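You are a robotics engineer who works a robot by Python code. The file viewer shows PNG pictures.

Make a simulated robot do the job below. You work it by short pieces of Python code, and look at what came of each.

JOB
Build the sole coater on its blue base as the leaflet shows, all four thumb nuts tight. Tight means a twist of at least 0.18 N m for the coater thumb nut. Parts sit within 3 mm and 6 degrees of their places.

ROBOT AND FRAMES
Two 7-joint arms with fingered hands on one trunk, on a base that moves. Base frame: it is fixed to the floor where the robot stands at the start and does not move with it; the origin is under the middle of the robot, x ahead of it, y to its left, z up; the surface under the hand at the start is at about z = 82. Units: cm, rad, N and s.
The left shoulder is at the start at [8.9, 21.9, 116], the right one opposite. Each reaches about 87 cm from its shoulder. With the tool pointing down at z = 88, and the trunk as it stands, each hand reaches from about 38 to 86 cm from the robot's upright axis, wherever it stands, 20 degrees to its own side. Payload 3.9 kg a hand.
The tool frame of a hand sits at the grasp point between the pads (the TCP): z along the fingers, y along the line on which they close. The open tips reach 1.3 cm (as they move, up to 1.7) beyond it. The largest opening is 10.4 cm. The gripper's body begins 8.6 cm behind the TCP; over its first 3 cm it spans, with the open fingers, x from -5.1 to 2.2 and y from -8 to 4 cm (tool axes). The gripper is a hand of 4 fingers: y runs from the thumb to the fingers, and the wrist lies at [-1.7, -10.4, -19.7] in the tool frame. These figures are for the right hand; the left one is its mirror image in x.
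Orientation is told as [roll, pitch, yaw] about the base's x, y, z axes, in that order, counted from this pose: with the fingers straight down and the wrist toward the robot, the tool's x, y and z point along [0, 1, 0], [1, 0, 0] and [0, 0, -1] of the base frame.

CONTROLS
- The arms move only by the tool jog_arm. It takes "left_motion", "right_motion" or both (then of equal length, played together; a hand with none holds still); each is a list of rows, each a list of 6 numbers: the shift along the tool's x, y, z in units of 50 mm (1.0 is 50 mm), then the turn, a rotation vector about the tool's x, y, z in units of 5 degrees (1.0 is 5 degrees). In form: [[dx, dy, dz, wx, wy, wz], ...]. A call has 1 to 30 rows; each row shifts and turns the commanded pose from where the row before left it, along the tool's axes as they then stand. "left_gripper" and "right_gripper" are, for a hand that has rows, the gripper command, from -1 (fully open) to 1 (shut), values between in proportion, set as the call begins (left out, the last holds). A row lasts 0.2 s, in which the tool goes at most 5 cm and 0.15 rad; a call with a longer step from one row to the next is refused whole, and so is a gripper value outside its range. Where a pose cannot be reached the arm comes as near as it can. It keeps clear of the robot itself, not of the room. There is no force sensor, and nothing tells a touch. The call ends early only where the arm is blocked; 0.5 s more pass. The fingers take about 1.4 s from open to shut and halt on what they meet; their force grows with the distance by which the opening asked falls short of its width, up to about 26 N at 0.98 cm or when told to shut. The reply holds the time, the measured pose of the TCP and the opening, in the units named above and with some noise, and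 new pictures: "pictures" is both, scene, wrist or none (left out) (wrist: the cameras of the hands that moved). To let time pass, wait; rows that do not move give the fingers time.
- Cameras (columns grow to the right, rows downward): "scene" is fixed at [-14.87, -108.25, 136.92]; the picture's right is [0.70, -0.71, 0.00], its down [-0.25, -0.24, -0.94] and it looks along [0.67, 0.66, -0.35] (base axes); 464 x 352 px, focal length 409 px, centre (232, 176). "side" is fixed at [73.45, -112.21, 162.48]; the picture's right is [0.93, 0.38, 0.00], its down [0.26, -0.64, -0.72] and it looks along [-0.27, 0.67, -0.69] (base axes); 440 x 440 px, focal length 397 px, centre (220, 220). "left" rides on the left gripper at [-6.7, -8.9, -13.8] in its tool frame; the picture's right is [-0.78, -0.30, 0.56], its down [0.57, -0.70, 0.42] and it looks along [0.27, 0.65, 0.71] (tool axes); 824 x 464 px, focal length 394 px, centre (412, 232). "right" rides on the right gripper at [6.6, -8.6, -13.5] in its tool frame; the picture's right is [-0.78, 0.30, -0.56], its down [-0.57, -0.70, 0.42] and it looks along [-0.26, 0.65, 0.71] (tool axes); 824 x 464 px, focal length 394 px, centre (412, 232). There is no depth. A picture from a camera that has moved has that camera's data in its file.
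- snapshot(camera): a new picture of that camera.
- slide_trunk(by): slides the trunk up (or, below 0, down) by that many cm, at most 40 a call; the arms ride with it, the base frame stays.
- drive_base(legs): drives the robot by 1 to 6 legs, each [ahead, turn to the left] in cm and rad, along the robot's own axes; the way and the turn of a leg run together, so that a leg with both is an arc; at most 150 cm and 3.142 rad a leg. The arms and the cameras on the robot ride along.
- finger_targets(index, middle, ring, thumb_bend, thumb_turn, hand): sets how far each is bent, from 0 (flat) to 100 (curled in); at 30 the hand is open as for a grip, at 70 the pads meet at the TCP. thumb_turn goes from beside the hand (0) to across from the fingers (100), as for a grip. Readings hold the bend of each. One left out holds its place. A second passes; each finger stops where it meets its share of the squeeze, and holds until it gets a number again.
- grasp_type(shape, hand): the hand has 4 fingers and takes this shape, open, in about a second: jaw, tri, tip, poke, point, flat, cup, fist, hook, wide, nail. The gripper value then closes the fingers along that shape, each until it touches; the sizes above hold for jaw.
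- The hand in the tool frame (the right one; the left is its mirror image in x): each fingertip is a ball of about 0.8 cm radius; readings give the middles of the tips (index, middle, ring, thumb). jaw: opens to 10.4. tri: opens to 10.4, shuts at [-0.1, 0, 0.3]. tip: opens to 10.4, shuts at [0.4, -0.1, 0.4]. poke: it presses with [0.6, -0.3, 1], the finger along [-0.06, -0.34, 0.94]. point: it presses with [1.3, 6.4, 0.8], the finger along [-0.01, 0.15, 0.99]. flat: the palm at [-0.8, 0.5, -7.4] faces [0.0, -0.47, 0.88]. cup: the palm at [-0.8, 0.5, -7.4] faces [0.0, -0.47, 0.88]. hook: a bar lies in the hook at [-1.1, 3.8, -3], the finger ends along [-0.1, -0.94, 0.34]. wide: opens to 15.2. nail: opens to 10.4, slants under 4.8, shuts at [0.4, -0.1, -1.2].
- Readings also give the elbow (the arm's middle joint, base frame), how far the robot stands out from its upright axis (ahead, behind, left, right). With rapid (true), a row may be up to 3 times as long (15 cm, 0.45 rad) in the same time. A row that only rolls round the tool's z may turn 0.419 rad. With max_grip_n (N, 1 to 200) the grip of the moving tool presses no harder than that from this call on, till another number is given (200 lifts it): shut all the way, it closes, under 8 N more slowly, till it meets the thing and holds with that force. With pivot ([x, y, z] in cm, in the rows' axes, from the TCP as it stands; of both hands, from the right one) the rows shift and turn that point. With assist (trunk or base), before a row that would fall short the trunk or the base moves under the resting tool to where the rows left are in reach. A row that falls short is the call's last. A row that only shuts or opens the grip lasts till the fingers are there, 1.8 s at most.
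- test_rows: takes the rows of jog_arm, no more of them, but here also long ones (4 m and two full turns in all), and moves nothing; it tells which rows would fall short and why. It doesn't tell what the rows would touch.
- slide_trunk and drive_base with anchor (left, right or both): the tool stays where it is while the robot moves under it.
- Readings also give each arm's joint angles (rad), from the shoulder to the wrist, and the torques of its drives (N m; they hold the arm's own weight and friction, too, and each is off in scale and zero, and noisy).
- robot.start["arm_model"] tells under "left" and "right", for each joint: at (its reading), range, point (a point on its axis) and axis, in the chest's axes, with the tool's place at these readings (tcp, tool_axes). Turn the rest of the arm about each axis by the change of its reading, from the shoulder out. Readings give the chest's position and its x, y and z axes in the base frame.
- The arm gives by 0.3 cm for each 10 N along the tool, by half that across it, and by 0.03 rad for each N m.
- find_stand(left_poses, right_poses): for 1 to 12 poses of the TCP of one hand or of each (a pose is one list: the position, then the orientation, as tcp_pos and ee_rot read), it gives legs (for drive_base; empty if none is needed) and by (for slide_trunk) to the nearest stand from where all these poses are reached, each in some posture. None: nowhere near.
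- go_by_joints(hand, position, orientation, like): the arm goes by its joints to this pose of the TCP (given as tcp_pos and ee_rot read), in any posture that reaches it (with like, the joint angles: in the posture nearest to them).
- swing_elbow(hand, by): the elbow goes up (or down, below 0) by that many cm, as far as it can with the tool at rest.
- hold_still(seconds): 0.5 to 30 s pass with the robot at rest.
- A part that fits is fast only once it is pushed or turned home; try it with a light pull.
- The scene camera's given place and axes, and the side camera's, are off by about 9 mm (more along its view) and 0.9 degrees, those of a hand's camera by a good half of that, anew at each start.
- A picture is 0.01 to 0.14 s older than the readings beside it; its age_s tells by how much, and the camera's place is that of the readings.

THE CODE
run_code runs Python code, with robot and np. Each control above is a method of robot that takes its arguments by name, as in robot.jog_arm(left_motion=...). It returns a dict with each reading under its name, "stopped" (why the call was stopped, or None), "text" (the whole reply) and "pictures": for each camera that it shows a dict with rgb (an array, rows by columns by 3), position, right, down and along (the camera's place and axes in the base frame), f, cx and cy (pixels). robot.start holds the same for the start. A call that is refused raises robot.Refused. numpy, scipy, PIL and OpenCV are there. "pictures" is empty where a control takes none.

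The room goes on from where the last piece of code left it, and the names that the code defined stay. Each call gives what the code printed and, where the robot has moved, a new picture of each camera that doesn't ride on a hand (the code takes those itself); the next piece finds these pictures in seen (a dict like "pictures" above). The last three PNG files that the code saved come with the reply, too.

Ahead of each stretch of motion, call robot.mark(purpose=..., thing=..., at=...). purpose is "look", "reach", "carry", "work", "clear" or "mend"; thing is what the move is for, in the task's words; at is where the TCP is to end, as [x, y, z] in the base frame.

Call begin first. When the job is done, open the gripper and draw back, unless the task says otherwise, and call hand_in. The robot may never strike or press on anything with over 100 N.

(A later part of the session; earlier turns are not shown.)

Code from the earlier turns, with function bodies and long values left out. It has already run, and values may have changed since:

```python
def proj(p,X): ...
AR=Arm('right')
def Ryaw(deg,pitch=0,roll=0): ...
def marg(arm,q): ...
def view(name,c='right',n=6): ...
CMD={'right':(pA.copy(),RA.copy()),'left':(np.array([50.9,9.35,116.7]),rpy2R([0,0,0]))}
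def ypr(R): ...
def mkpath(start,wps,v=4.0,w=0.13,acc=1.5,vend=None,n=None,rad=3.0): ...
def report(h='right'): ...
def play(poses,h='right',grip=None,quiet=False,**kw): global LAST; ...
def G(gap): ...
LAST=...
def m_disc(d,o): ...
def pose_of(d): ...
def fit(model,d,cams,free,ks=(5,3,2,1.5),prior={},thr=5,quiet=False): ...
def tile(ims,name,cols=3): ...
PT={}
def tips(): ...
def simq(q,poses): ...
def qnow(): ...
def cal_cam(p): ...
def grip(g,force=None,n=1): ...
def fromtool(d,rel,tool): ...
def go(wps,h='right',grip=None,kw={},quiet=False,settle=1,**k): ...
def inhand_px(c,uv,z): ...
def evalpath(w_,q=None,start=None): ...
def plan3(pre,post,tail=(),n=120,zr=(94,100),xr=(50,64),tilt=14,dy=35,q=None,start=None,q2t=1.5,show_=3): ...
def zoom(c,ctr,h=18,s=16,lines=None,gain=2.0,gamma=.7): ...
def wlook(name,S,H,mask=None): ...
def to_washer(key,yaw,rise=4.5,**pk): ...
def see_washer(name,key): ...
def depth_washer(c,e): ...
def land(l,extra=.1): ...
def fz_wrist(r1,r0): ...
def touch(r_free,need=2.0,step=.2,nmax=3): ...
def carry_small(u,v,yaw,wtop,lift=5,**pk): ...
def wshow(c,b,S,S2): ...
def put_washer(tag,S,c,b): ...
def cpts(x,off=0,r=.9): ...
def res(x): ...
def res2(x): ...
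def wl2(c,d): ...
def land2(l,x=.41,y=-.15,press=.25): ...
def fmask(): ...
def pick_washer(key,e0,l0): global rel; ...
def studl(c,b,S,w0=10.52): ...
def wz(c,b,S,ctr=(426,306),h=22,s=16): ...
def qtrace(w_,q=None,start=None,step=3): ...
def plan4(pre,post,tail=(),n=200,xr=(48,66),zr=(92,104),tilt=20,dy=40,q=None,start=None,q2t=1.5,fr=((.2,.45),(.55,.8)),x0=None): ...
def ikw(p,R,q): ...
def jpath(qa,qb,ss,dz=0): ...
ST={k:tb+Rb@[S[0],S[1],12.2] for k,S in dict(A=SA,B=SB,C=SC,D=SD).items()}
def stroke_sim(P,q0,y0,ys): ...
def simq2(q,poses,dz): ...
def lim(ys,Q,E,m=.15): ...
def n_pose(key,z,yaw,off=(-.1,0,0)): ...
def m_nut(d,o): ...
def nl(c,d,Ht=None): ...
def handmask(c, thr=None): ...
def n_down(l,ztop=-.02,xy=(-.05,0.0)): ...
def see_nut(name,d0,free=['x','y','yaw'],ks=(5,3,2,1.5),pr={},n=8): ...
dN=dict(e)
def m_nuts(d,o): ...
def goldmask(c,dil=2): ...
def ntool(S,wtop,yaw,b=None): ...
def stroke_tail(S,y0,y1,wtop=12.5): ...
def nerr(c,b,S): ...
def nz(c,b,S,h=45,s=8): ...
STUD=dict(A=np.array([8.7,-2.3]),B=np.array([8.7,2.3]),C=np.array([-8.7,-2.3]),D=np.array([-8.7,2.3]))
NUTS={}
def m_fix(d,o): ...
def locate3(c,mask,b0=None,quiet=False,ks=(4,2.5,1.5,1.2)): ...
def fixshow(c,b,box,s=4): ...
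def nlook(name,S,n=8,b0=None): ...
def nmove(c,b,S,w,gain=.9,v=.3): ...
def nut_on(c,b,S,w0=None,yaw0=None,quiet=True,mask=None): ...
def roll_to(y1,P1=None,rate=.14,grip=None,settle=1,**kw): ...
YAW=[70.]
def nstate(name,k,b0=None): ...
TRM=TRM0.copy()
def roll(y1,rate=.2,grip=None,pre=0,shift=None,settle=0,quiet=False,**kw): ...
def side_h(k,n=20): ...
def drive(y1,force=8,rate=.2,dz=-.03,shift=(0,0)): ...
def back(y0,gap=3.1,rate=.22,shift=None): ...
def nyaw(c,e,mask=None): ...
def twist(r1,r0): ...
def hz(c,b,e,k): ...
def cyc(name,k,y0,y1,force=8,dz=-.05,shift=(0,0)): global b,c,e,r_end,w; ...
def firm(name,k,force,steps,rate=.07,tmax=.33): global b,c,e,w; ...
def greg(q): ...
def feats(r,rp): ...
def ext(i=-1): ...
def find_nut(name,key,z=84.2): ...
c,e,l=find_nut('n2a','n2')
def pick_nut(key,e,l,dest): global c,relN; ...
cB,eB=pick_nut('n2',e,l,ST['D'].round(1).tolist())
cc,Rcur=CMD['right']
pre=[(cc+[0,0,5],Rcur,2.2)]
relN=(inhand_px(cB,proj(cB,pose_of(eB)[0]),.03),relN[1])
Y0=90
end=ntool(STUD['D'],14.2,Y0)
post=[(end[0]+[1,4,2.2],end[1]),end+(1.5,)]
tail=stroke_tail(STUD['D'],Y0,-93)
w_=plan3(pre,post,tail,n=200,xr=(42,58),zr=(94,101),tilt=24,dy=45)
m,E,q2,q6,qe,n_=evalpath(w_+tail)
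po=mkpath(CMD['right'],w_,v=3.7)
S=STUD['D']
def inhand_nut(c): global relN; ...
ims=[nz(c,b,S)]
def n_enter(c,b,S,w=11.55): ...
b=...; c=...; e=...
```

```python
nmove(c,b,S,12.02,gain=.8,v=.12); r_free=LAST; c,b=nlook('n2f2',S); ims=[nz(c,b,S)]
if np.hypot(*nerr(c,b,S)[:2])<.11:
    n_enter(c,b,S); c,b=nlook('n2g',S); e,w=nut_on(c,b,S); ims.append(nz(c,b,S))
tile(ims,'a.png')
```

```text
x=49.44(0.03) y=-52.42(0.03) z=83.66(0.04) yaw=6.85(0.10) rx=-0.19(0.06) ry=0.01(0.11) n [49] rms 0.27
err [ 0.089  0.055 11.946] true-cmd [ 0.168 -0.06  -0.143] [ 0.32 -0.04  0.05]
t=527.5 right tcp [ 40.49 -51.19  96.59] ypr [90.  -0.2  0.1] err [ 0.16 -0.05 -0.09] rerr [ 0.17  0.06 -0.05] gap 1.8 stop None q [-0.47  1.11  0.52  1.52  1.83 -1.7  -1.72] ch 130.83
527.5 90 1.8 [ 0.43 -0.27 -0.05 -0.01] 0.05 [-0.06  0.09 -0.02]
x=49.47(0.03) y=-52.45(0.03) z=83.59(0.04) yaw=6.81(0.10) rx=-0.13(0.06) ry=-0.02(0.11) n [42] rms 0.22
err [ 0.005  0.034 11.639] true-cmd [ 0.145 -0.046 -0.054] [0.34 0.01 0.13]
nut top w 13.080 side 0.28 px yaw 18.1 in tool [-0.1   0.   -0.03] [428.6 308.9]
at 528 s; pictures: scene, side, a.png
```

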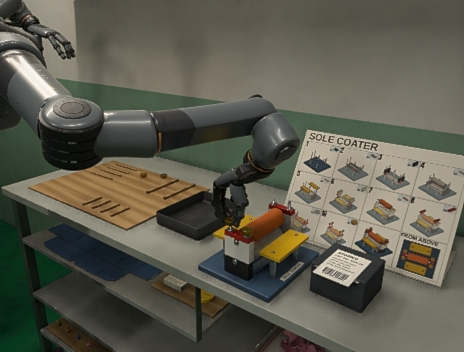

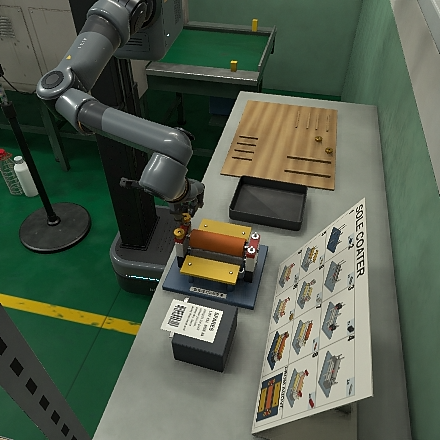

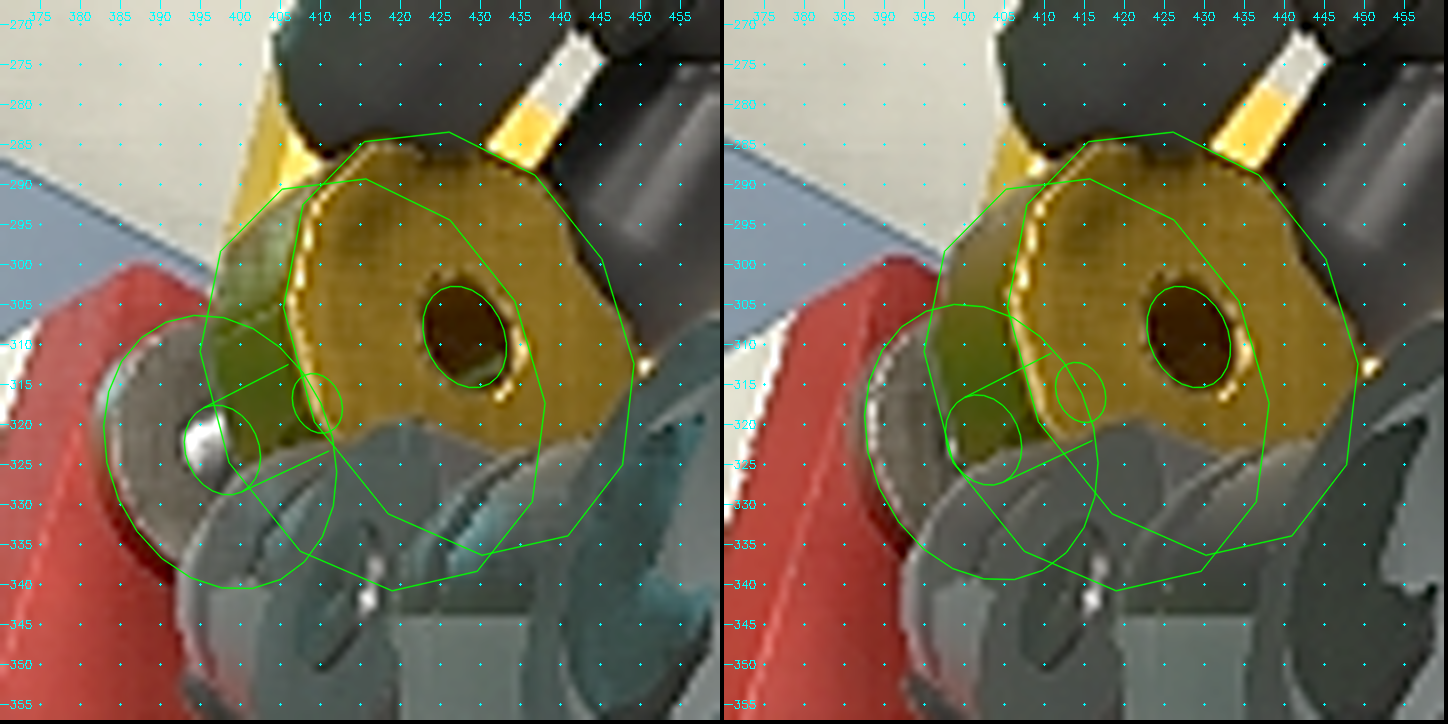

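```python
cc,Rcur=CMD['right']; go([(cc+[0.04,0,-.78],Rcur,.25)]); print(*ext())
c,b,e,w=nstate('n2h','D'); print(nyaw(c,e))
tile([zoom(c,(420,308),36,8,gain=1.5),hz(c,b,e,'D')],'a.png')
```

```text
t=528.6 right tcp [ 40.42 -51.23  96.08] ypr [90.1 -0.1 -0.1] err [ 0.05 -0.09  0.18] rerr [ 0.06 -0.06  0.07] gap 1.79 stop None q [-0.46  1.11  0.51  1.51  1.82 -1.7  -1.73] ch 130.77
528.6 90 1.79 [ 0.88  0.66 -5.43 -0.03] 0.05 [-0.05  0.33 -0.11]
x=49.46(0.03) y=-52.52(0.03) z=83.64(0.04) yaw=6.88(0.11) rx=-0.09(0.06) ry=-0.01(0.11) n [34] rms 0.23
true-cmd [ 0.086 -0.066  0.172] [ 0.19 -0.07  0.06]
nut top w 12.535 side 0.31 px yaw 28.6 in tool [-0.12  0.02 -0.04] [429.1 308.7]
tips [[0.77, 1.63, 0.41], [-1.13, 1.49, 0.26], [-0.01, -1.73, 0.3]] tq [2.82, 11.56, 8.46, 3.01, 0.2, 0.4, -0.04]
(np.float64(22.6), np.float64(0.011))
at 529 s; pictures: scene, side, a.png
```

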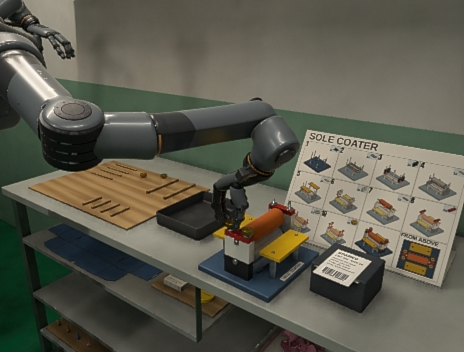

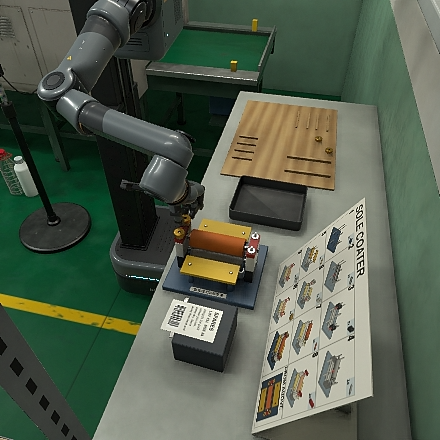

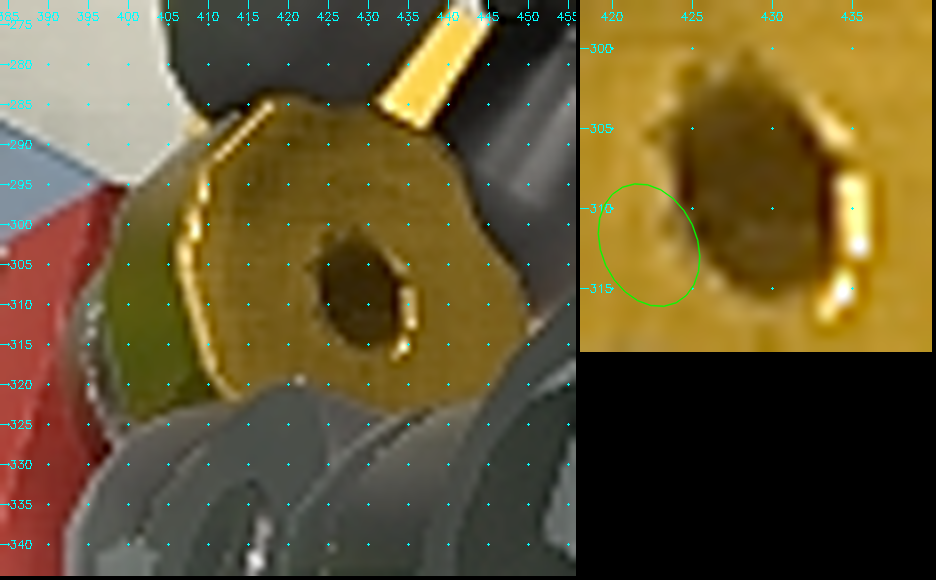

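```python
def run_nut(tag,k,y0,y1,n,first=True,gap=2.95,shift=(0,0),rate=.26,wstop=12.26,i0=0):
    global c,b,e,w,ims
    for i in range(n):
        if first and i==0: roll(y1,rate=rate,shift=[shift[0],shift[1],.05],quiet=True)
        else: roll(y1,rate=rate,grip=1,pre=3,shift=[shift[0]*(i==0),shift[1]*(i==0),-.04],max_grip_n=10,quiet=True)
        x=ext(); print('END',*x,np.round(LAST['right_joint angles'],2)); view(f'{tag}{i+i0}e',n=3)
        roll(y0,rate=rate,grip=G(gap),pre=2,quiet=True); print('BACK',*ext())
        p=view(f'{tag}{i+i0}',n=8); c=cal_cam(p); b=locate3(c,TRM,quiet=True); e,w=nut_on(c,b,STUD[k]); print('   yaw',nyaw(c,e)); ims.append(hz(c,b,e,k))
        if x[3][3]>.2 or w<wstop: break
    report()
Q,E=simq(qnow(),[(CMD['right'][0],Ryaw(y)) for y in np.arange(90,-106,-5.)]); print(np.array([marg(AR,q) for q in Q]).round(2))
Q,E=simq(qnow(),[(CMD['right'][0],Ryaw(y)) for y in np.arange(90,121,5.)]); print(np.array([marg(AR,q) for q in Q]).round(2))
robot.mark(purpose='work',thing='thumb nut',at=CMD['right'][0].round(1).tolist())
ims=[]; run_nut('n2s','D',102,-97,2,shift=(.07,0))
tile(ims+[zoom(c,(420,312),44,4,gain=1.5)],'a.png')
```

```text
[0.32 0.36 0.4  0.45 0.49 0.54 0.52 0.49 0.47 0.44 0.42 0.39 0.37 0.35 0.33 0.32 0.31 0.3  0.31 0.31 0.33 0.35 0.34 0.33 0.33 0.32 0.32 0.32 0.33 0.33 0.34
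 0.36 0.37 0.39 0.35 0.29 0.24 0.18 0.13 0.08]
[0.32 0.28 0.24 0.2  0.17 0.14 0.11]
END 532.3 -97 1.76 [-3.28 -0.44 -2.96  0.06] 0.05 [ 0.22 -0.83 -0.09] [-0.29  0.39  0.39  2.01 -0.18 -1.85  1.47]
BACK 537.1 102 2.85 [-0.16 -0.49 -0.32 -0.02] 0.05 [-0.14 -0.03 -0.01]
nut top w 12.470 side 1.33 px yaw 16.2 in tool [-0.05 -0.02 -0.13] [428.6 307.3]
   yaw (np.float64(15.6), np.float64(0.012))
END 541.6 -97 1.57 [-1.44 -0.5  -3.25  0.02] 0.05 [ 0.33 -0.37 -0.06] [-0.3   0.4   0.39  2.01 -0.17 -1.84  1.48]
BACK 546.4 102 2.9 [-0.43  0.37 -0.62  0.03] 0.05 [ 0.06 -0.05  0.04]
nut top w 12.450 side 1.19 px yaw 5.9 in tool [-0.05 -0.04 -0.12] [428.3 307.8]
   yaw (np.float64(5.9), np.float64(0.017))
t=546.4 right tcp [ 40.62 -51.09  95.85] ypr [102.1   0.   -0.3] err [ 0.18  0.05 -0.06] rerr [ 0.07 -0.34  0.1 ] gap 2.9 stop None q [-0.41  1.18  0.41  1.46  1.85 -1.75 -1.9 ] ch 130.74
at 546 s; pictures: scene, side, a.png
```

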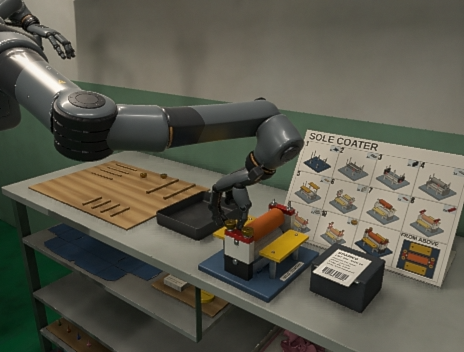

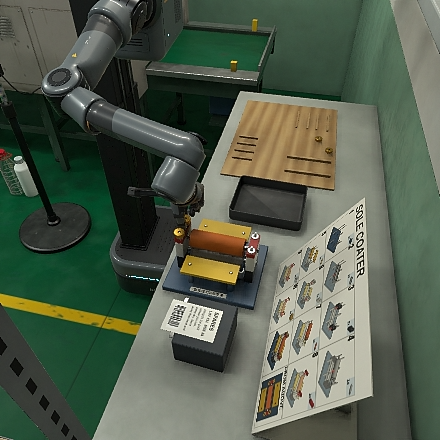

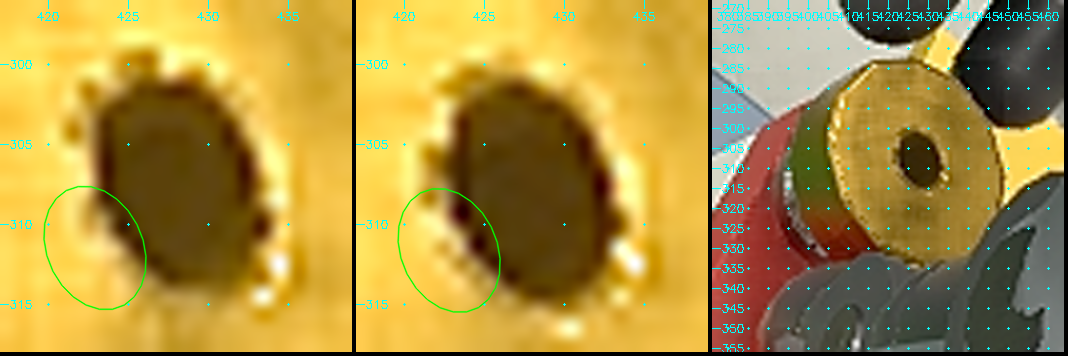

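```python
ims=[]; run_nut('n2s','D',102,-97,4,first=False,i0=2,shift=(0.02,0),wstop=12.23)
tile(ims+[zoom(c,(420,312),44,4,gain=1.5)],'a.png')
```

```text
END 550.9 -97 1.63 [ 3.09 -0.02 -1.12  0.1 ] 0.05 [0.27 0.58 0.17] [-0.31  0.4   0.39  2.02 -0.17 -1.84  1.49]
BACK 555.9 102 2.9 [ 0.08  0.39 -0.63  0.04] 0.05 [0.08 0.09 0.03]
nut top w 12.425 side 0.87 px yaw 15.9 in tool [ 0.04 -0.01 -0.16] [427.7 306.2]
   yaw (np.float64(16.9), np.float64(0.014))
END 560.5 -97 1.58 [-0.52  0.59 -0.29 -0.03] 0.05 [ 0.19 -0.14 -0.06] [-0.3   0.41  0.38  2.02 -0.16 -1.85  1.49]
BACK 565.4 102 3.02 [ 0.04 -0.68  0.12  0.03] 0.05 [-0.22  0.04  0.04]
nut top w 12.345 side 0.65 px yaw 0.5 in tool [-0.03 -0.03 -0.12] [428.3 308. ]
   yaw (np.float64(1.5), np.float64(0.016))
END 570.5 -97 1.88 [-3.04 -0.9  -2.74 -0.04] 0.05 [ 0.19 -0.7  -0.15] [-0.3   0.42  0.38  2.01 -0.16 -1.85  1.5 ]
BACK 575.3 102 3.11 [-0.1  -0.61 -0.31  0.07] 0.05 [-0.18  0.05  0.06]
nut top w 12.285 side 0.90 px yaw 22.6 in tool [-0.01  0.05 -0.01] [426.9 306.7]
   yaw (np.float64(22.1), np.float64(0.014))
END 579.9 -97 1.65 [ 1.65 -1.56 -0.94  0.12] 0.05 [-0.08  0.26  0.16] [-0.31  0.42  0.38  2.02 -0.15 -1.84  1.5 ]
BACK 584.8 102 2.88 [ 0.38 -0.37 -0.66  0.04] 0.05 [-0.12  0.15  0.02]
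nut top w 12.225 side 0.58 px yaw 7.7 in tool [ 0.01 -0.03  0.01] [426.1 308.2]
   yaw (np.float64(8.3), np.float64(0.012))
t=584.8 right tcp [ 40.69 -51.12  95.77] ypr [102.    0.   -0.2] err [0.23 0.02 0.02] rerr [ 0.04 -0.17  0.04] gap 2.88 stop None q [-0.42  1.21  0.39  1.46  1.87 -1.74 -1.9 ] ch 130.69
at 585 s; pictures: scene, side, a.png
```

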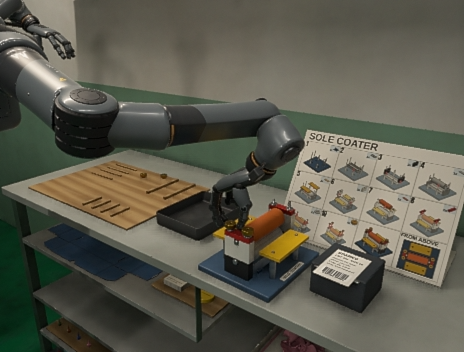

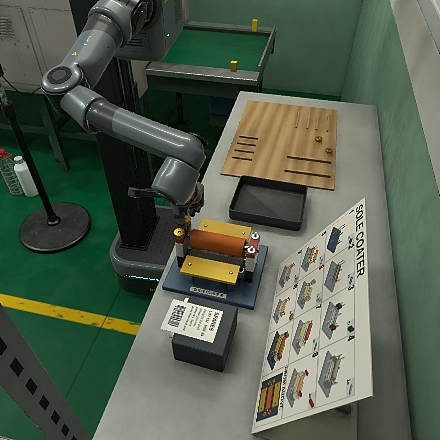

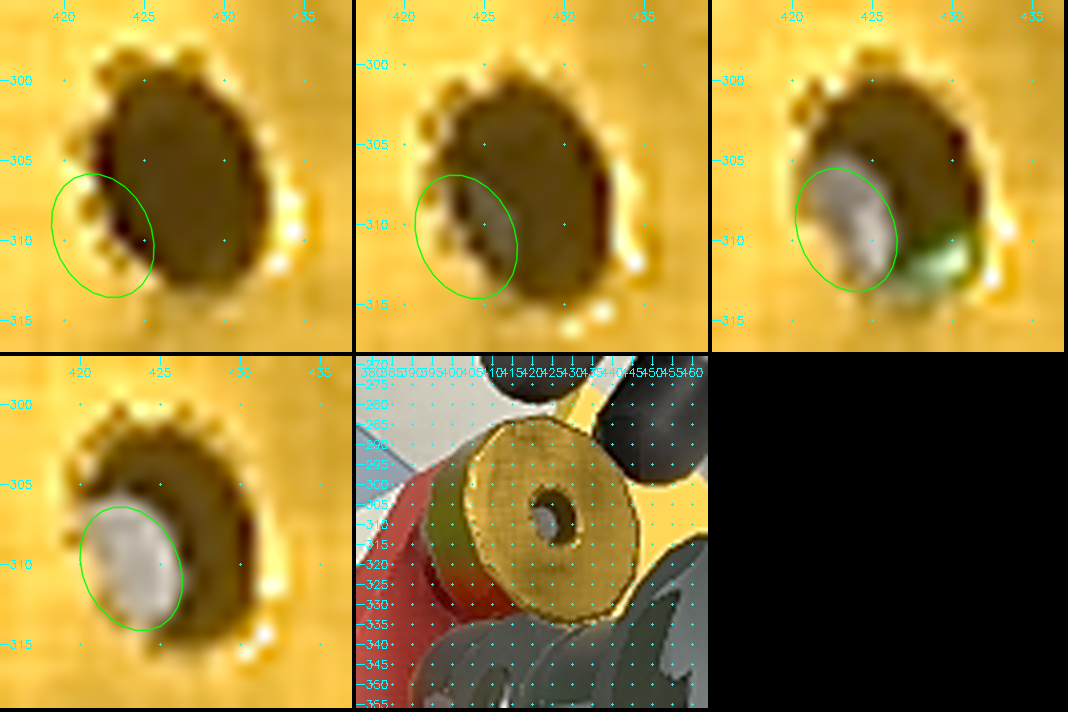

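```python
def tighten(tag,k,first=40,force=20,target=.30,ymin=-90,dz=-.1,shift=(0,0),regrip=True):
    global c,b,e,w,ims
    last=0; tw=[]
    for i in range(12):
        step=first if i==0 else (30 if last<.13 else (20 if last<.22 else 12))
        if YAW[0]-step<ymin: print('end of the stroke'); return False
        if i==0 and regrip: roll(YAW[0]-step,rate=.14,grip=1,pre=4,shift=[shift[0],shift[1],dz],max_grip_n=force,quiet=True)
        else: roll(YAW[0]-step,rate=.14,quiet=True)
        x=ext(); last=x[3][3]; tw.append(last); print(*x,tips()[[0,1,3]].tolist())
        p=view(f'{tag}{i}',n=6); c=cal_cam(p); b=locate3(c,TRM,quiet=True); e,w=nut_on(c,b,STUD[k]); print('   yaw',nyaw(c,e)); ims.append(zoom(c,(426,308),32,5,gain=1.3))
        if len(tw)>1 and min(tw[-2:])>target-.04 and np.mean(tw[-2:])>=target or last>.42: return True
ims=[]; print(tighten('n2t','D',shift=(-.03,0))); tile(ims,'a.png',cols=4)
```

```text
587.9 62 1.42 [ 0.44 -1.96 -0.59  0.24] 0.05 [-0.39  0.36  0.11] [[0.84, 1.47, 0.38], [-1.1, 1.44, 0.31], [-0.5, -1.82, 0.19]]
nut top w 12.250 side 0.41 px yaw 18.7 in tool [-0.   -0.04 -0.09] [427.5 308.2]
   yaw (np.float64(18.4), np.float64(0.009))
588.9 50 1.41 [-5.32  2.99 -0.48  0.29] 0.05 [ 0.47 -1.13  0.41] [[0.84, 1.62, 0.38], [-1.1, 1.06, 0.32], [-0.33, -1.71, 0.25]]
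nut top w 12.275 side 0.37 px yaw 8.0 in tool [ 0.22 -0.03 -0.1 ] [424.1 305.4]
   yaw (np.float64(12.5), np.float64(0.009))
589.9 39 1.39 [-4.18  3.87 -0.12  0.4 ] 0.05 [ 0.72 -0.89  0.5 ] [[0.84, 1.62, 0.38], [-1.1, 1.06, 0.32], [-0.33, -1.71, 0.25]]
nut top w 12.200 side 2.04 px yaw 1.3 in tool [ 0.19 -0.11 -0.14] [423.9 305.5]
   yaw (np.float64(2.9), np.float64(0.007))
True
at 590 s; pictures: scene, side, a.png
```

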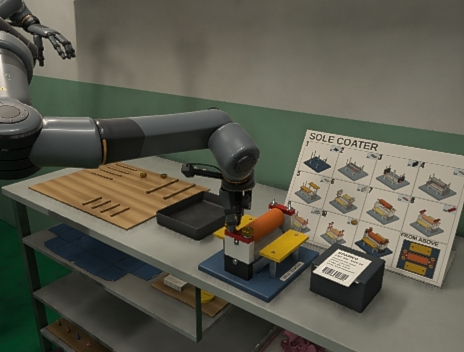

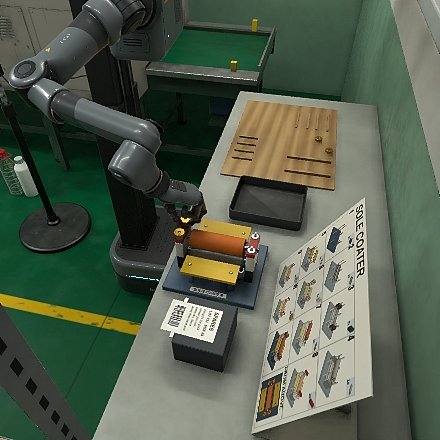

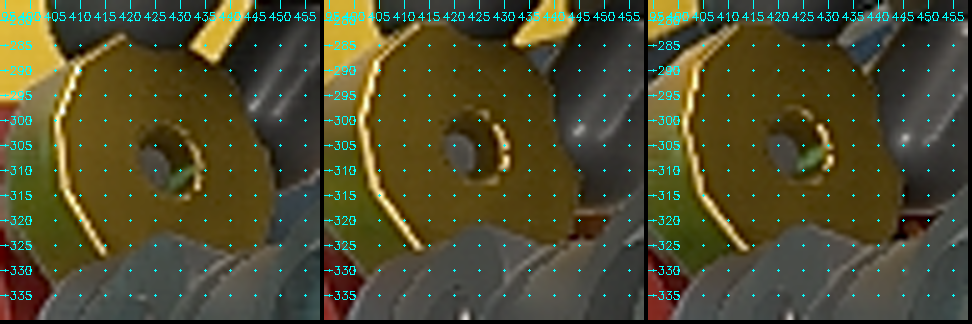

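```python
NUTS['D']=12.18
def leave_to_nut(tag,k,key,yaw,**pk):
    global c,b,e,w,l,r_free
    cc,Rcur=CMD['right']
    pre=[(cc+[0,0,3.5],Rcur,2)]; post=[n_pose(key,90,yaw),n_pose(key,86.2,yaw)+(2,)]; tail=[n_pose(key,84.1,yaw)]
    w_=plan3(pre,post,tail,n=100,**pk); m,E,q2,q6,qe,n_=evalpath(w_+tail); assert m>.1 and E<.005 and q2<1.8
    po=mkpath(CMD['right'],w_); print([p_[0].round(1).tolist() for p_ in po[:9]])
    for p_,_ in po[2:]: assert p_[1]>-42 or p_[2]>97.0 or abs(p_[0]-49.5)>14,p_
    robot.mark(purpose='clear',thing='thumb nut',at=(cc+[0,0,3.5]).round(1).tolist())
    grip(G(3.3),n=2); print(*ext())
    c,b,e,w=nstate(tag,k); print(nyaw(c,e)); ims=[zoom(c,(420,306),45,8,gain=1.4)]
    robot.mark(purpose='reach',thing='thumb nut',at=tail[0][0].round(1).tolist())
    go(w_,kw=dict(max_grip_n=10)); r_free=LAST; print(tips().tolist())
    c,e,l=find_nut(key+'a',key); ims.append(zoom(c,proj(c,pose_of(e)[0]),45,8,gain=1.4,lines=nl(c,e))); tile(ims,'a.png')
leave_to_nut('n2r','D','n4',35,xr=(46,60),zr=(96,102))
```

```text
via [50.9  0.5 96.   0.   0.   0. ] marg 0.21 q2 1.16 q6 -0.84 [ 0.64  0.21 -0.91  1.19  0.28 -0.87  0.62] 24
[[40.4, -51.1, 97.1], [40.5, -50.8, 98.7], [41.2, -48.7, 98.9], [42.3, -45.0, 98.6], [43.5, -41.3, 98.2], [44.7, -37.6, 97.9], [45.9, -33.9, 97.5], [47.0, -30.1, 97.2], [48.2, -26.4, 96.8]]
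t=591.2 right tcp [ 40.49 -51.2   95.63] ypr [38.1  0.  -0.2] err [ 0.06 -0.06 -0.02] rerr [-0.14 -0.11  0.1 ] gap 3.48 stop None q [-0.82  0.95  0.68  1.84  1.7  -1.1  -0.94] ch 130.57
 tips [[0.85, 2.54, 0.44], [-1.11, 2.56, 0.46], [-3.06, -0.72, -5.55], [-0.13, -2.6, 0.32]] [57.0, 57.0, 96.0, 57.0, 100.0]
591.2 38 3.48 [-0.19 -0.19 -0.68 -0.02] 0.05 [ 0.02 -0.06 -0.04]
x=49.50(0.03) y=-52.46(0.01) z=83.60(0.04) yaw=6.91(0.10) rx=-0.06(0.09) ry=0.06(0.11) n [25] rms 0.22
true-cmd [ 0.032 -0.028 -0.035] [-0.12 -0.19  0.08]
nut top w 12.185 side 0.55 px yaw 9.4 in tool [-0.08  0.08 -0.15] [430.1 306.4]
tips [[0.85, 2.54, 0.44], [-1.11, 2.56, 0.46], [-0.13, -2.6, 0.32]] tq [0.33, 9.64, 9.86, 2.99, 0.01, 0.53, 0.03]
(np.float64(2.9), np.float64(0.015))
t=596.5 right tcp [61.78 15.7  86.34] ypr [35.  -0.1  0.1] err [ 0.39 -0.03  0.14] rerr [ 0.16 -0.03 -0.05] gap 3.39 stop None q [ 0.63  0.2  -0.85  1.23  0.27 -0.93  0.57] ch 130.85
[[0.93, 2.45, 0.43], [-1.17, 2.32, 0.5], [-2.96, -0.77, -5.38], [0.01, -2.56, 0.35]]
x=61.51(0.00) y=15.63(0.00) n [77] rms 0.22
x=61.51(0.00) y=15.63(0.00) yaw=5.47(1.13) n [75] rms 0.18
in tool [ 0.07 -0.18  2.09]
at 596 s; pictures: scene, side, a.png
```

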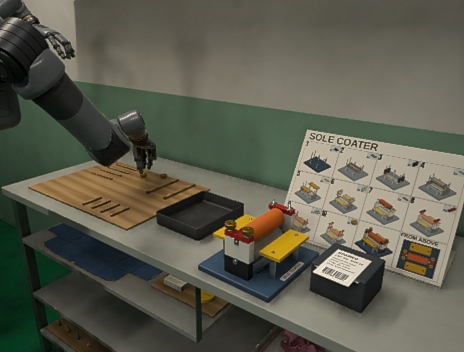

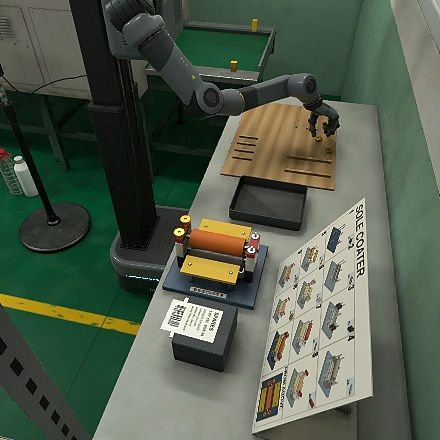

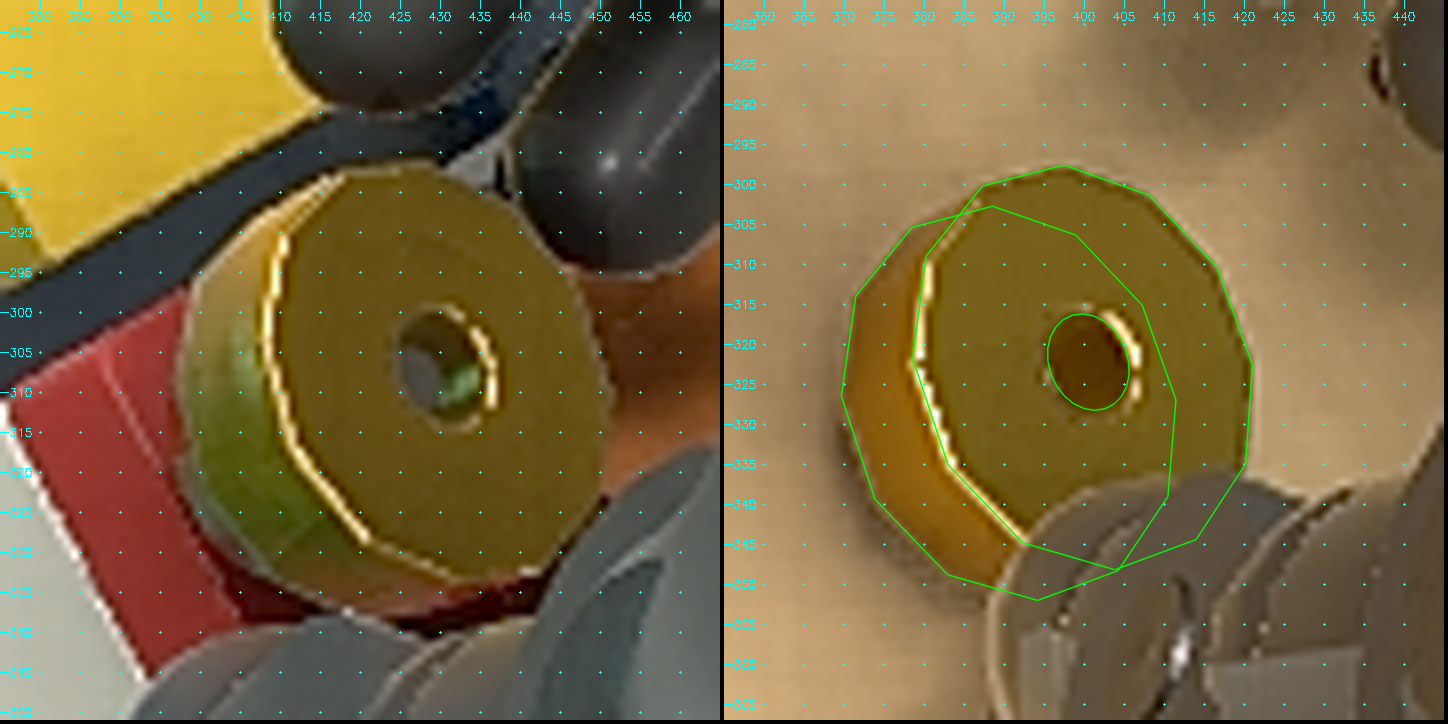

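```python
cB,eB=pick_nut('n4',e,l,ST['A'].round(1).tolist())
cc,Rcur=CMD['right']; Y0=62; end=ntool(STUD['A'],14.2,Y0); pre=[(cc+[0,0,5],Rcur,2.2)]; post=[(end[0]+[-.5,4,2.2],end[1]),end+(1.5,)]; tail=stroke_tail(STUD['A'],Y0,-122)
w_=plan3(pre,post,tail,n=200,xr=(48,62),zr=(94,101),tilt=22,dy=45); qtrace(w_+tail)
```

```text
t=597.4 right tcp [61.37 15.75 84.08] ypr [35.1  0.  -0.1] err [ 0.2   0.02 -0.09] rerr [-0.05 -0.03  0.07] gap 3.39 stop None q [ 0.65  0.23 -0.94  1.19  0.29 -0.86  0.65] ch 130.81
Fz 0.2
x=61.49(0.00) y=15.68(0.00) n [78] rms 0.28
x=61.49(0.00) y=15.68(0.00) yaw=5.51(1.30) n [79] rms 0.26
in tool [-0.09  0.11 -0.05]
t=599.3 right tcp [61.39 15.75 84.12] ypr [35.1 -0.1  0.1] err [ 0.22  0.02 -0.05] rerr [ 0.11 -0.06  0.07] gap 1.84 stop None q [ 0.65  0.23 -0.93  1.19  0.29 -0.86  0.64] ch 130.81
[[0.82, 1.64, 0.39], [-1.1, 1.49, 0.49], [-0.03, -1.83, 0.33]]
x=61.49(0.01) y=15.72(0.01) n [54] rms 0.25
x=61.49(0.01) y=15.72(0.01) yaw=2.85(2.07) n [46] rms 0.19
in tool [-0.05  0.11 -0.01]
via [54.9  0.5 96.8  2.8  2.8  8.1] marg 0.12 q2 1.50 q6 -0.52 [ 0.36  1.02 -0.3   1.19  0.57 -1.88  2.21] 50
[61. 16. 86.] [35.  0.  0.] [ 0.65  0.25 -0.92  1.25  0.29 -0.91  0.64] 0.65
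[60. 11. 90.] [37.  1.  1.] [ 0.58  0.41 -0.85  1.54  0.4  -1.04  0.56] 0.81
[58.  0. 93.] [43.  2.  4.] [ 0.4   0.74 -0.69  1.88  0.7  -1.05  0.35] 0.64
[ 55. -11.  96.] [49.  3.  7.] [ 0.21  1.06 -0.45  2.04  1.13 -1.    0.07] 0.48
[ 56. -23.  98.] [53.  2.  6.] [ 0.    1.27 -0.18  1.96  1.52 -0.97 -0.35] 0.55
[ 57. -35.  99.] [57.  1.  3.] [-0.11  1.32  0.02  1.71  1.79 -1.09 -0.79] 0.8
[ 58. -47. 100.] [61.  0.  1.] [ 0.01  1.31  0.07  1.31  1.89 -1.32 -1.19] 0.69
[ 58. -52.  99.] [62.  0.  0.] [ 0.21  1.26 -0.01  0.99  1.85 -1.44 -1.4 ] 0.57
[ 58. -54.  96.] [56.  0.  0.] [ 0.23  1.23 -0.02  0.9   1.82 -1.38 -1.39] 0.63
[ 58. -54.  96.] [34.  0.  0.] [-0.09  1.3   0.07  1.23  1.82 -1.02 -0.92] 0.99
[ 58. -54.  96.] [11.  0.  0.] [-0.32  1.41  0.05  1.47  1.64 -0.68 -0.3 ] 0.83
[ 58. -54.  96.] [-11.   0.   0.] [-0.43  1.5  -0.04  1.62  1.12 -0.53  0.59] 0.73
[ 58. -54.  96.] [-33.   0.   0.] [-0.36  1.39 -0.05  1.67  0.74 -0.81  1.14] 0.79
[ 58. -54.  96.] [-55.   0.   0.] [-0.21  1.32 -0.13  1.66  0.61 -1.13  1.49] 0.85
[ 58. -54.  96.] [-77.   0.   0.] [-0.02  1.23 -0.22  1.58  0.57 -1.44  1.76] 0.57
[ 58. -54.  96.] [-100.    0.    0.] [ 0.17  1.13 -0.27  1.42  0.56 -1.69  1.99] 0.31
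[ 58. -54.  96.] [-120.    0.    0.] [ 0.34  1.04 -0.3   1.22  0.57 -1.87  2.19] 0.14
[ 58. -54.  96.] [-122.    0.    0.] [ 0.36  1.02 -0.3   1.19  0.57 -1.88  2.21] 0.12
at 599 s; pictures: scene, side, a.png
```

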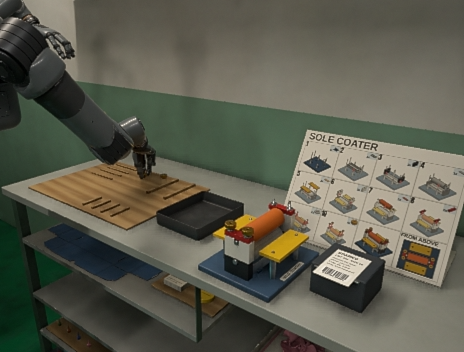

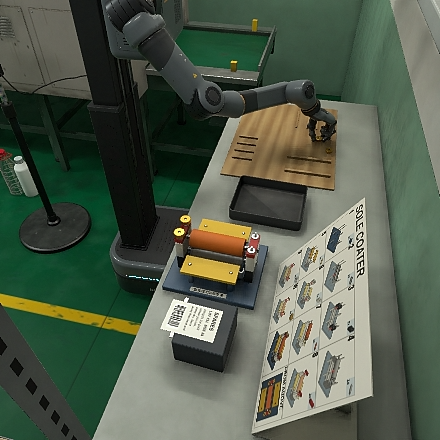

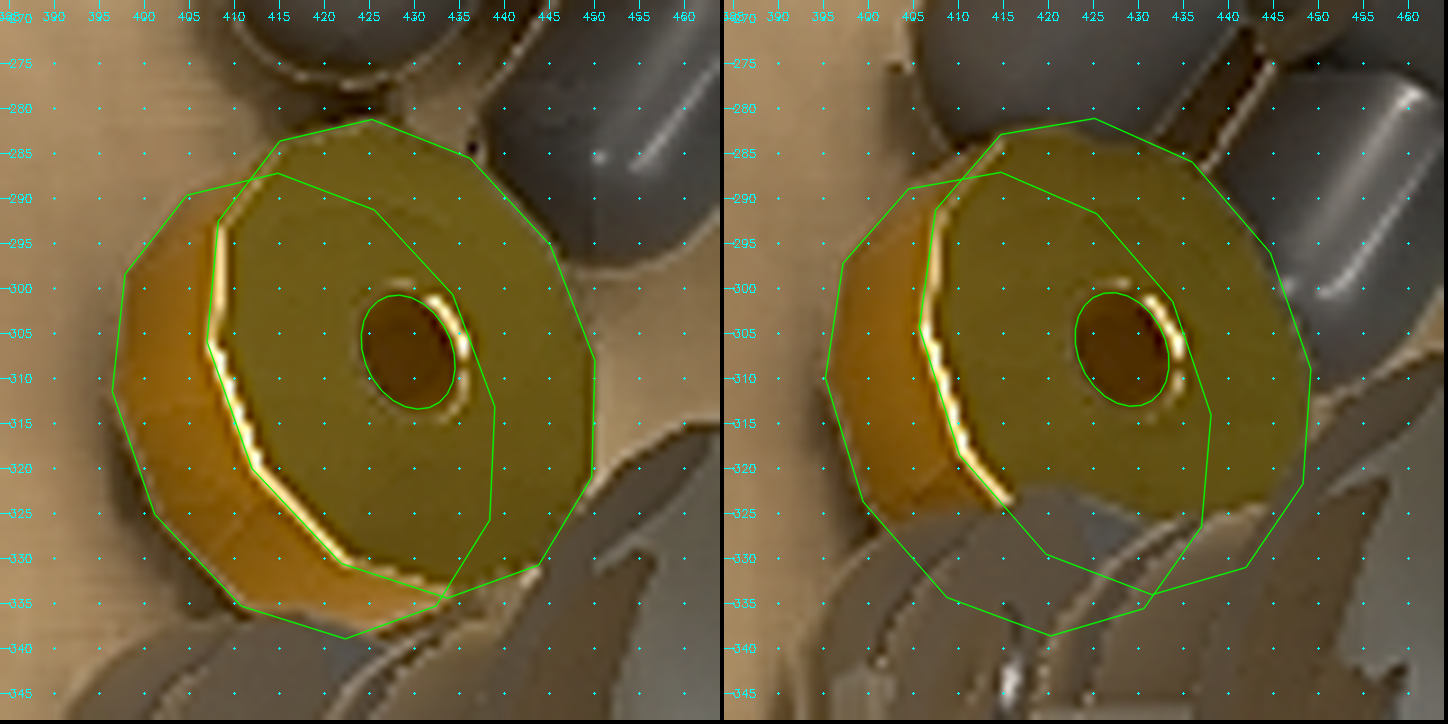

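```python
relN=(inhand_px(cB,proj(cB,pose_of(eB)[0]),-.07),relN[1])
Y0=70; end=ntool(STUD['A'],14.1,Y0); post=[(end[0]+[-.5,4,2.2],end[1]),end+(1.5,)]; tail=stroke_tail(STUD['A'],Y0,-115)
w_=plan3(pre,post,tail,n=160,xr=(48,62),zr=(94,101),tilt=22,dy=45,q2t=1.3); m,E,q2,q6,qe,n_=evalpath(w_+tail); print(m,E,q2,q6)
po=mkpath(CMD['right'],w_,v=3.7); print([(p_[0].round(1).tolist(),ypr(p_[1]).round().tolist()) for p_ in po[-10:]])
assert m>.12 and E<.005 and q2<1.8
go(w_,v=3.7); YAW[0]=Y0; print(tips().tolist())
S=STUD['A']; c,b=nlook('n4e',S); inhand_nut(c); print(nerr(c,b,S))
tile([nz(c,b,S),fixshow(c,b,(120,120,520,460),2)],'a.png')
```

```text
via [58.4  0.3 95.5 -6.9 15.3  3.3] marg 0.14 q2 1.30 q6 -0.70 [ 0.3   0.93 -0.15  1.23  0.38 -1.87  2.04] 50
0.14086992969362555 0.00019749668756137138 1.3012929246709362 -0.6980755182812483
[([58.1, -30.6, 98.0], [57.0, 6.0, 2.0]), ([58.0, -34.2, 98.3], [59.0, 5.0, 2.0]), ([58.0, -37.8, 98.7], [62.0, 4.0, 2.0]), ([58.0, -41.4, 99.0], [64.0, 3.0, 1.0]), ([57.9, -45.0, 99.4], [67.0, 1.0, 1.0]), ([57.9, -48.3, 99.6], [69.0, 0.0, 0.0]), ([58.0, -50.1, 99.4], [70.0, 0.0, 0.0]), ([58.1, -51.4, 98.9], [70.0, 0.0, 0.0]), ([58.2, -52.7, 98.2], [70.0, 0.0, 0.0]), ([58.4, -53.7, 97.6], [70.0, 0.0, 0.0])]
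t=604.9 right tcp [ 58.33 -53.89  97.69] ypr [70.1 -0.1  0.2] err [-0.04 -0.17  0.08] rerr [0.13 0.2  0.07] gap 1.82 stop None q [ 0.5   1.15 -0.01  0.64  1.62 -1.64 -1.66] ch 130.73
[[0.72, 1.53, 0.45], [-1.1, 1.49, 0.49], [-3.02, -0.5, -6.4], [-0.03, -1.83, 0.33]]
x=49.40(0.01) y=-52.67(0.01) z=83.65(0.01) yaw=6.97(0.07) rx=-0.15(0.07) ry=0.08(0.07) n [72] rms 0.29
err [ 0.047 -0.009 12.739] true-cmd [ 0.051 -0.006  0.019] [ 0.26  0.1  -0.05]
x=58.38(0.01) y=-53.91(0.01) yaw=29.83(1.80) n [37] rms 0.26
[428.1 307.6] [-0.02  0.03 -0.07]
[ 0.032 -0.049 12.739]
at 605 s; pictures: scene, side, a.png
```

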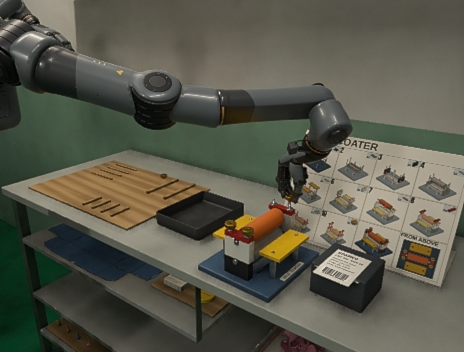

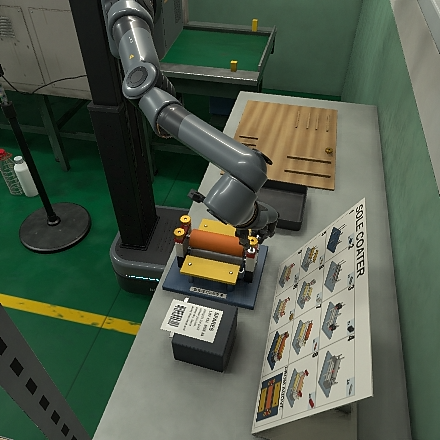

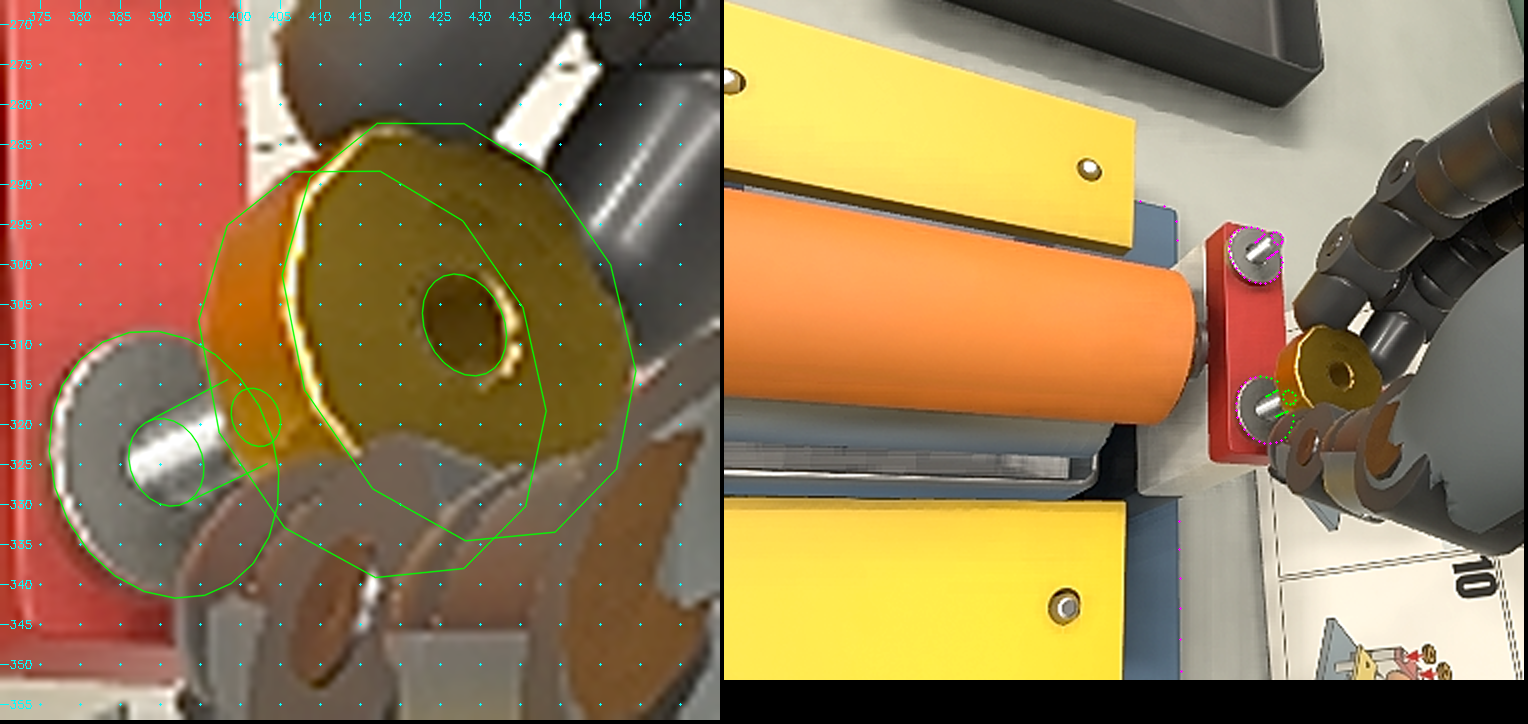

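```python
def approach(tag,S):
    global c,b,e,w,ims,r_free
    nmove(c,b,S,12.17,gain=.6); c,b=nlook(tag+'f',S,b0=dict(b,rx=0,ry=0)); ims=[nz(c,b,S)]
    if np.hypot(*nerr(c,b,S)[:2])>.11:
        nmove(c,b,S,12.05,gain=.8,v=.12); c,b=nlook(tag+'f2',S,b0=dict(b,rx=0,ry=0)); ims.append(nz(c,b,S))
    if np.hypot(*nerr(c,b,S)[:2])<.11:
        n_enter(c,b,S,w=11.6); c,b=nlook(tag+'g',S,b0=dict(b,rx=0,ry=0)); e,w=nut_on(c,b,S); ims.append(nz(c,b,S))
    tile(ims,'a.png')
approach('n4',S)
```

```text
x=49.39(0.01) y=-52.65(0.01) z=83.77(0.02) yaw=7.04(0.07) rx=-0.14(0.07) ry=0.08(0.07) n [67] rms 0.26
err [ 0.15  -0.015 12.011] true-cmd [ 0.188  0.019 -0.14 ] [ 0.18  0.12 -0.17]
x=49.40(0.01) y=-52.59(0.01) z=83.68(0.01) yaw=7.10(0.06) rx=-0.10(0.06) ry=0.14(0.06) n [67] rms 0.25
err [-0.041 -0.077 12.172] true-cmd [ 0.125 -0.063 -0.019] [ 0.16  0.05 -0.18]
t=607.7 right tcp [ 58.34 -53.64  96.55] ypr [70.  -0.1  0.2] err [ 0.1  -0.    0.04] rerr [ 0.13  0.2  -0.04] gap 1.79 stop None q [ 0.51  1.13 -0.02  0.61  1.61 -1.63 -1.68] ch 130.6
607.7 70 1.79 [-0.03  0.24 -1.34 -0.02] 0.05 [-0.11 -0.01 -0.01]
x=49.38(0.01) y=-52.60(0.01) z=83.80(0.02) yaw=6.99(0.08) rx=-0.02(0.07) ry=0.09(0.07) n [51] rms 0.23
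err [ 0.048  0.081 11.481] true-cmd [ 0.174  0.049 -0.137] [ 0.1   0.1  -0.17]
nut top w 12.950 side 1.00 px yaw 6.6 in tool [-0.01 -0.07 -0.16] [428.1 307.7]
at 608 s; pictures: scene, side
```

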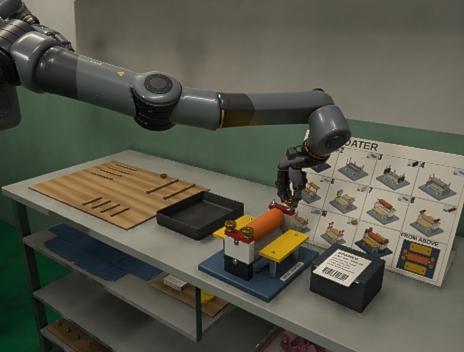

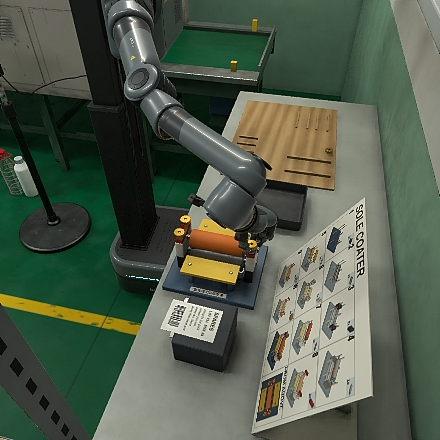

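```python
cc,Rcur=CMD['right']; print(cc); go([(cc+[0.0,-.03,-.58],Rcur,.25)]); print(*ext())
c,b,e,w=nstate('n4h','A',b0=dict(b,rx=0,ry=0)); print(nyaw(c,e))
Q,E=simq(qnow(),[(CMD['right'][0],Ryaw(y)) for y in np.arange(70,-131,-5.)]); mg=np.array([marg(AR,q) for q in Q]); print(mg.round(2),Q[:,5].max())
Q,E=simq(qnow(),[(CMD['right'][0],Ryaw(y)) for y in np.arange(70,91,5.)]); print(np.array([marg(AR,q) for q in Q]).round(2))
Y1=float(np.arange(70,-131,-5.)[np.where(mg>.15)[0].max()]); print(Y1)
tile([zoom(c,(420,308),36,8,gain=1.5),hz(c,b,e,'A')],'a.png')
```

```text
[ 58.243 -53.638  96.509]
t=608.5 right tcp [ 58.37 -53.74  96.02] ypr [70.1 -0.1  0.2] err [ 0.13 -0.07  0.09] rerr [0.13 0.2  0.07] gap 1.78 stop None q [ 0.54  1.12 -0.03  0.56  1.6  -1.63 -1.71] ch 130.6
608.5 70 1.78 [ 0.08 -0.4  -1.49 -0.08] 0.05 [-0.23  0.04 -0.08]
x=49.34(0.03) y=-52.61(0.04) z=83.78(0.06) yaw=6.93(0.08) rx=-0.08(0.07) ry=-0.02(0.08) n [43] rms 0.20
true-cmd [ 0.3    0.115 -0.098] [ 0.21  0.21 -0.02]
nut top w 12.550 side 0.78 px yaw 1.0 in tool [ 0.1  -0.14 -0.3 ] [427.7 307.2]
tips [[0.76, 1.74, 0.43], [-1.1, 1.49, 0.49], [0.05, -1.81, 0.28]] tq [12.51, 15.87, 5.24, 4.59, 0.03, 0.11, -0.01]
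(np.float64(3.7), np.float64(0.022))
[0.39 0.45 0.52 0.59 0.65 0.72 0.79 0.86 0.92 0.98 0.95 0.91 0.88 0.85 0.83 0.82 0.82 0.82 0.83 0.85 0.85 0.85 0.85 0.85 0.79 0.73 0.67 0.61 0.55 0.49 0.43
 0.38 0.33 0.28 0.24 0.19 0.16 0.12 0.09 0.06 0.04] -0.8182732864695422
[0.39 0.32 0.14 0.14 0.14]
-110.0
at 609 s; pictures: scene, side, a.png
```

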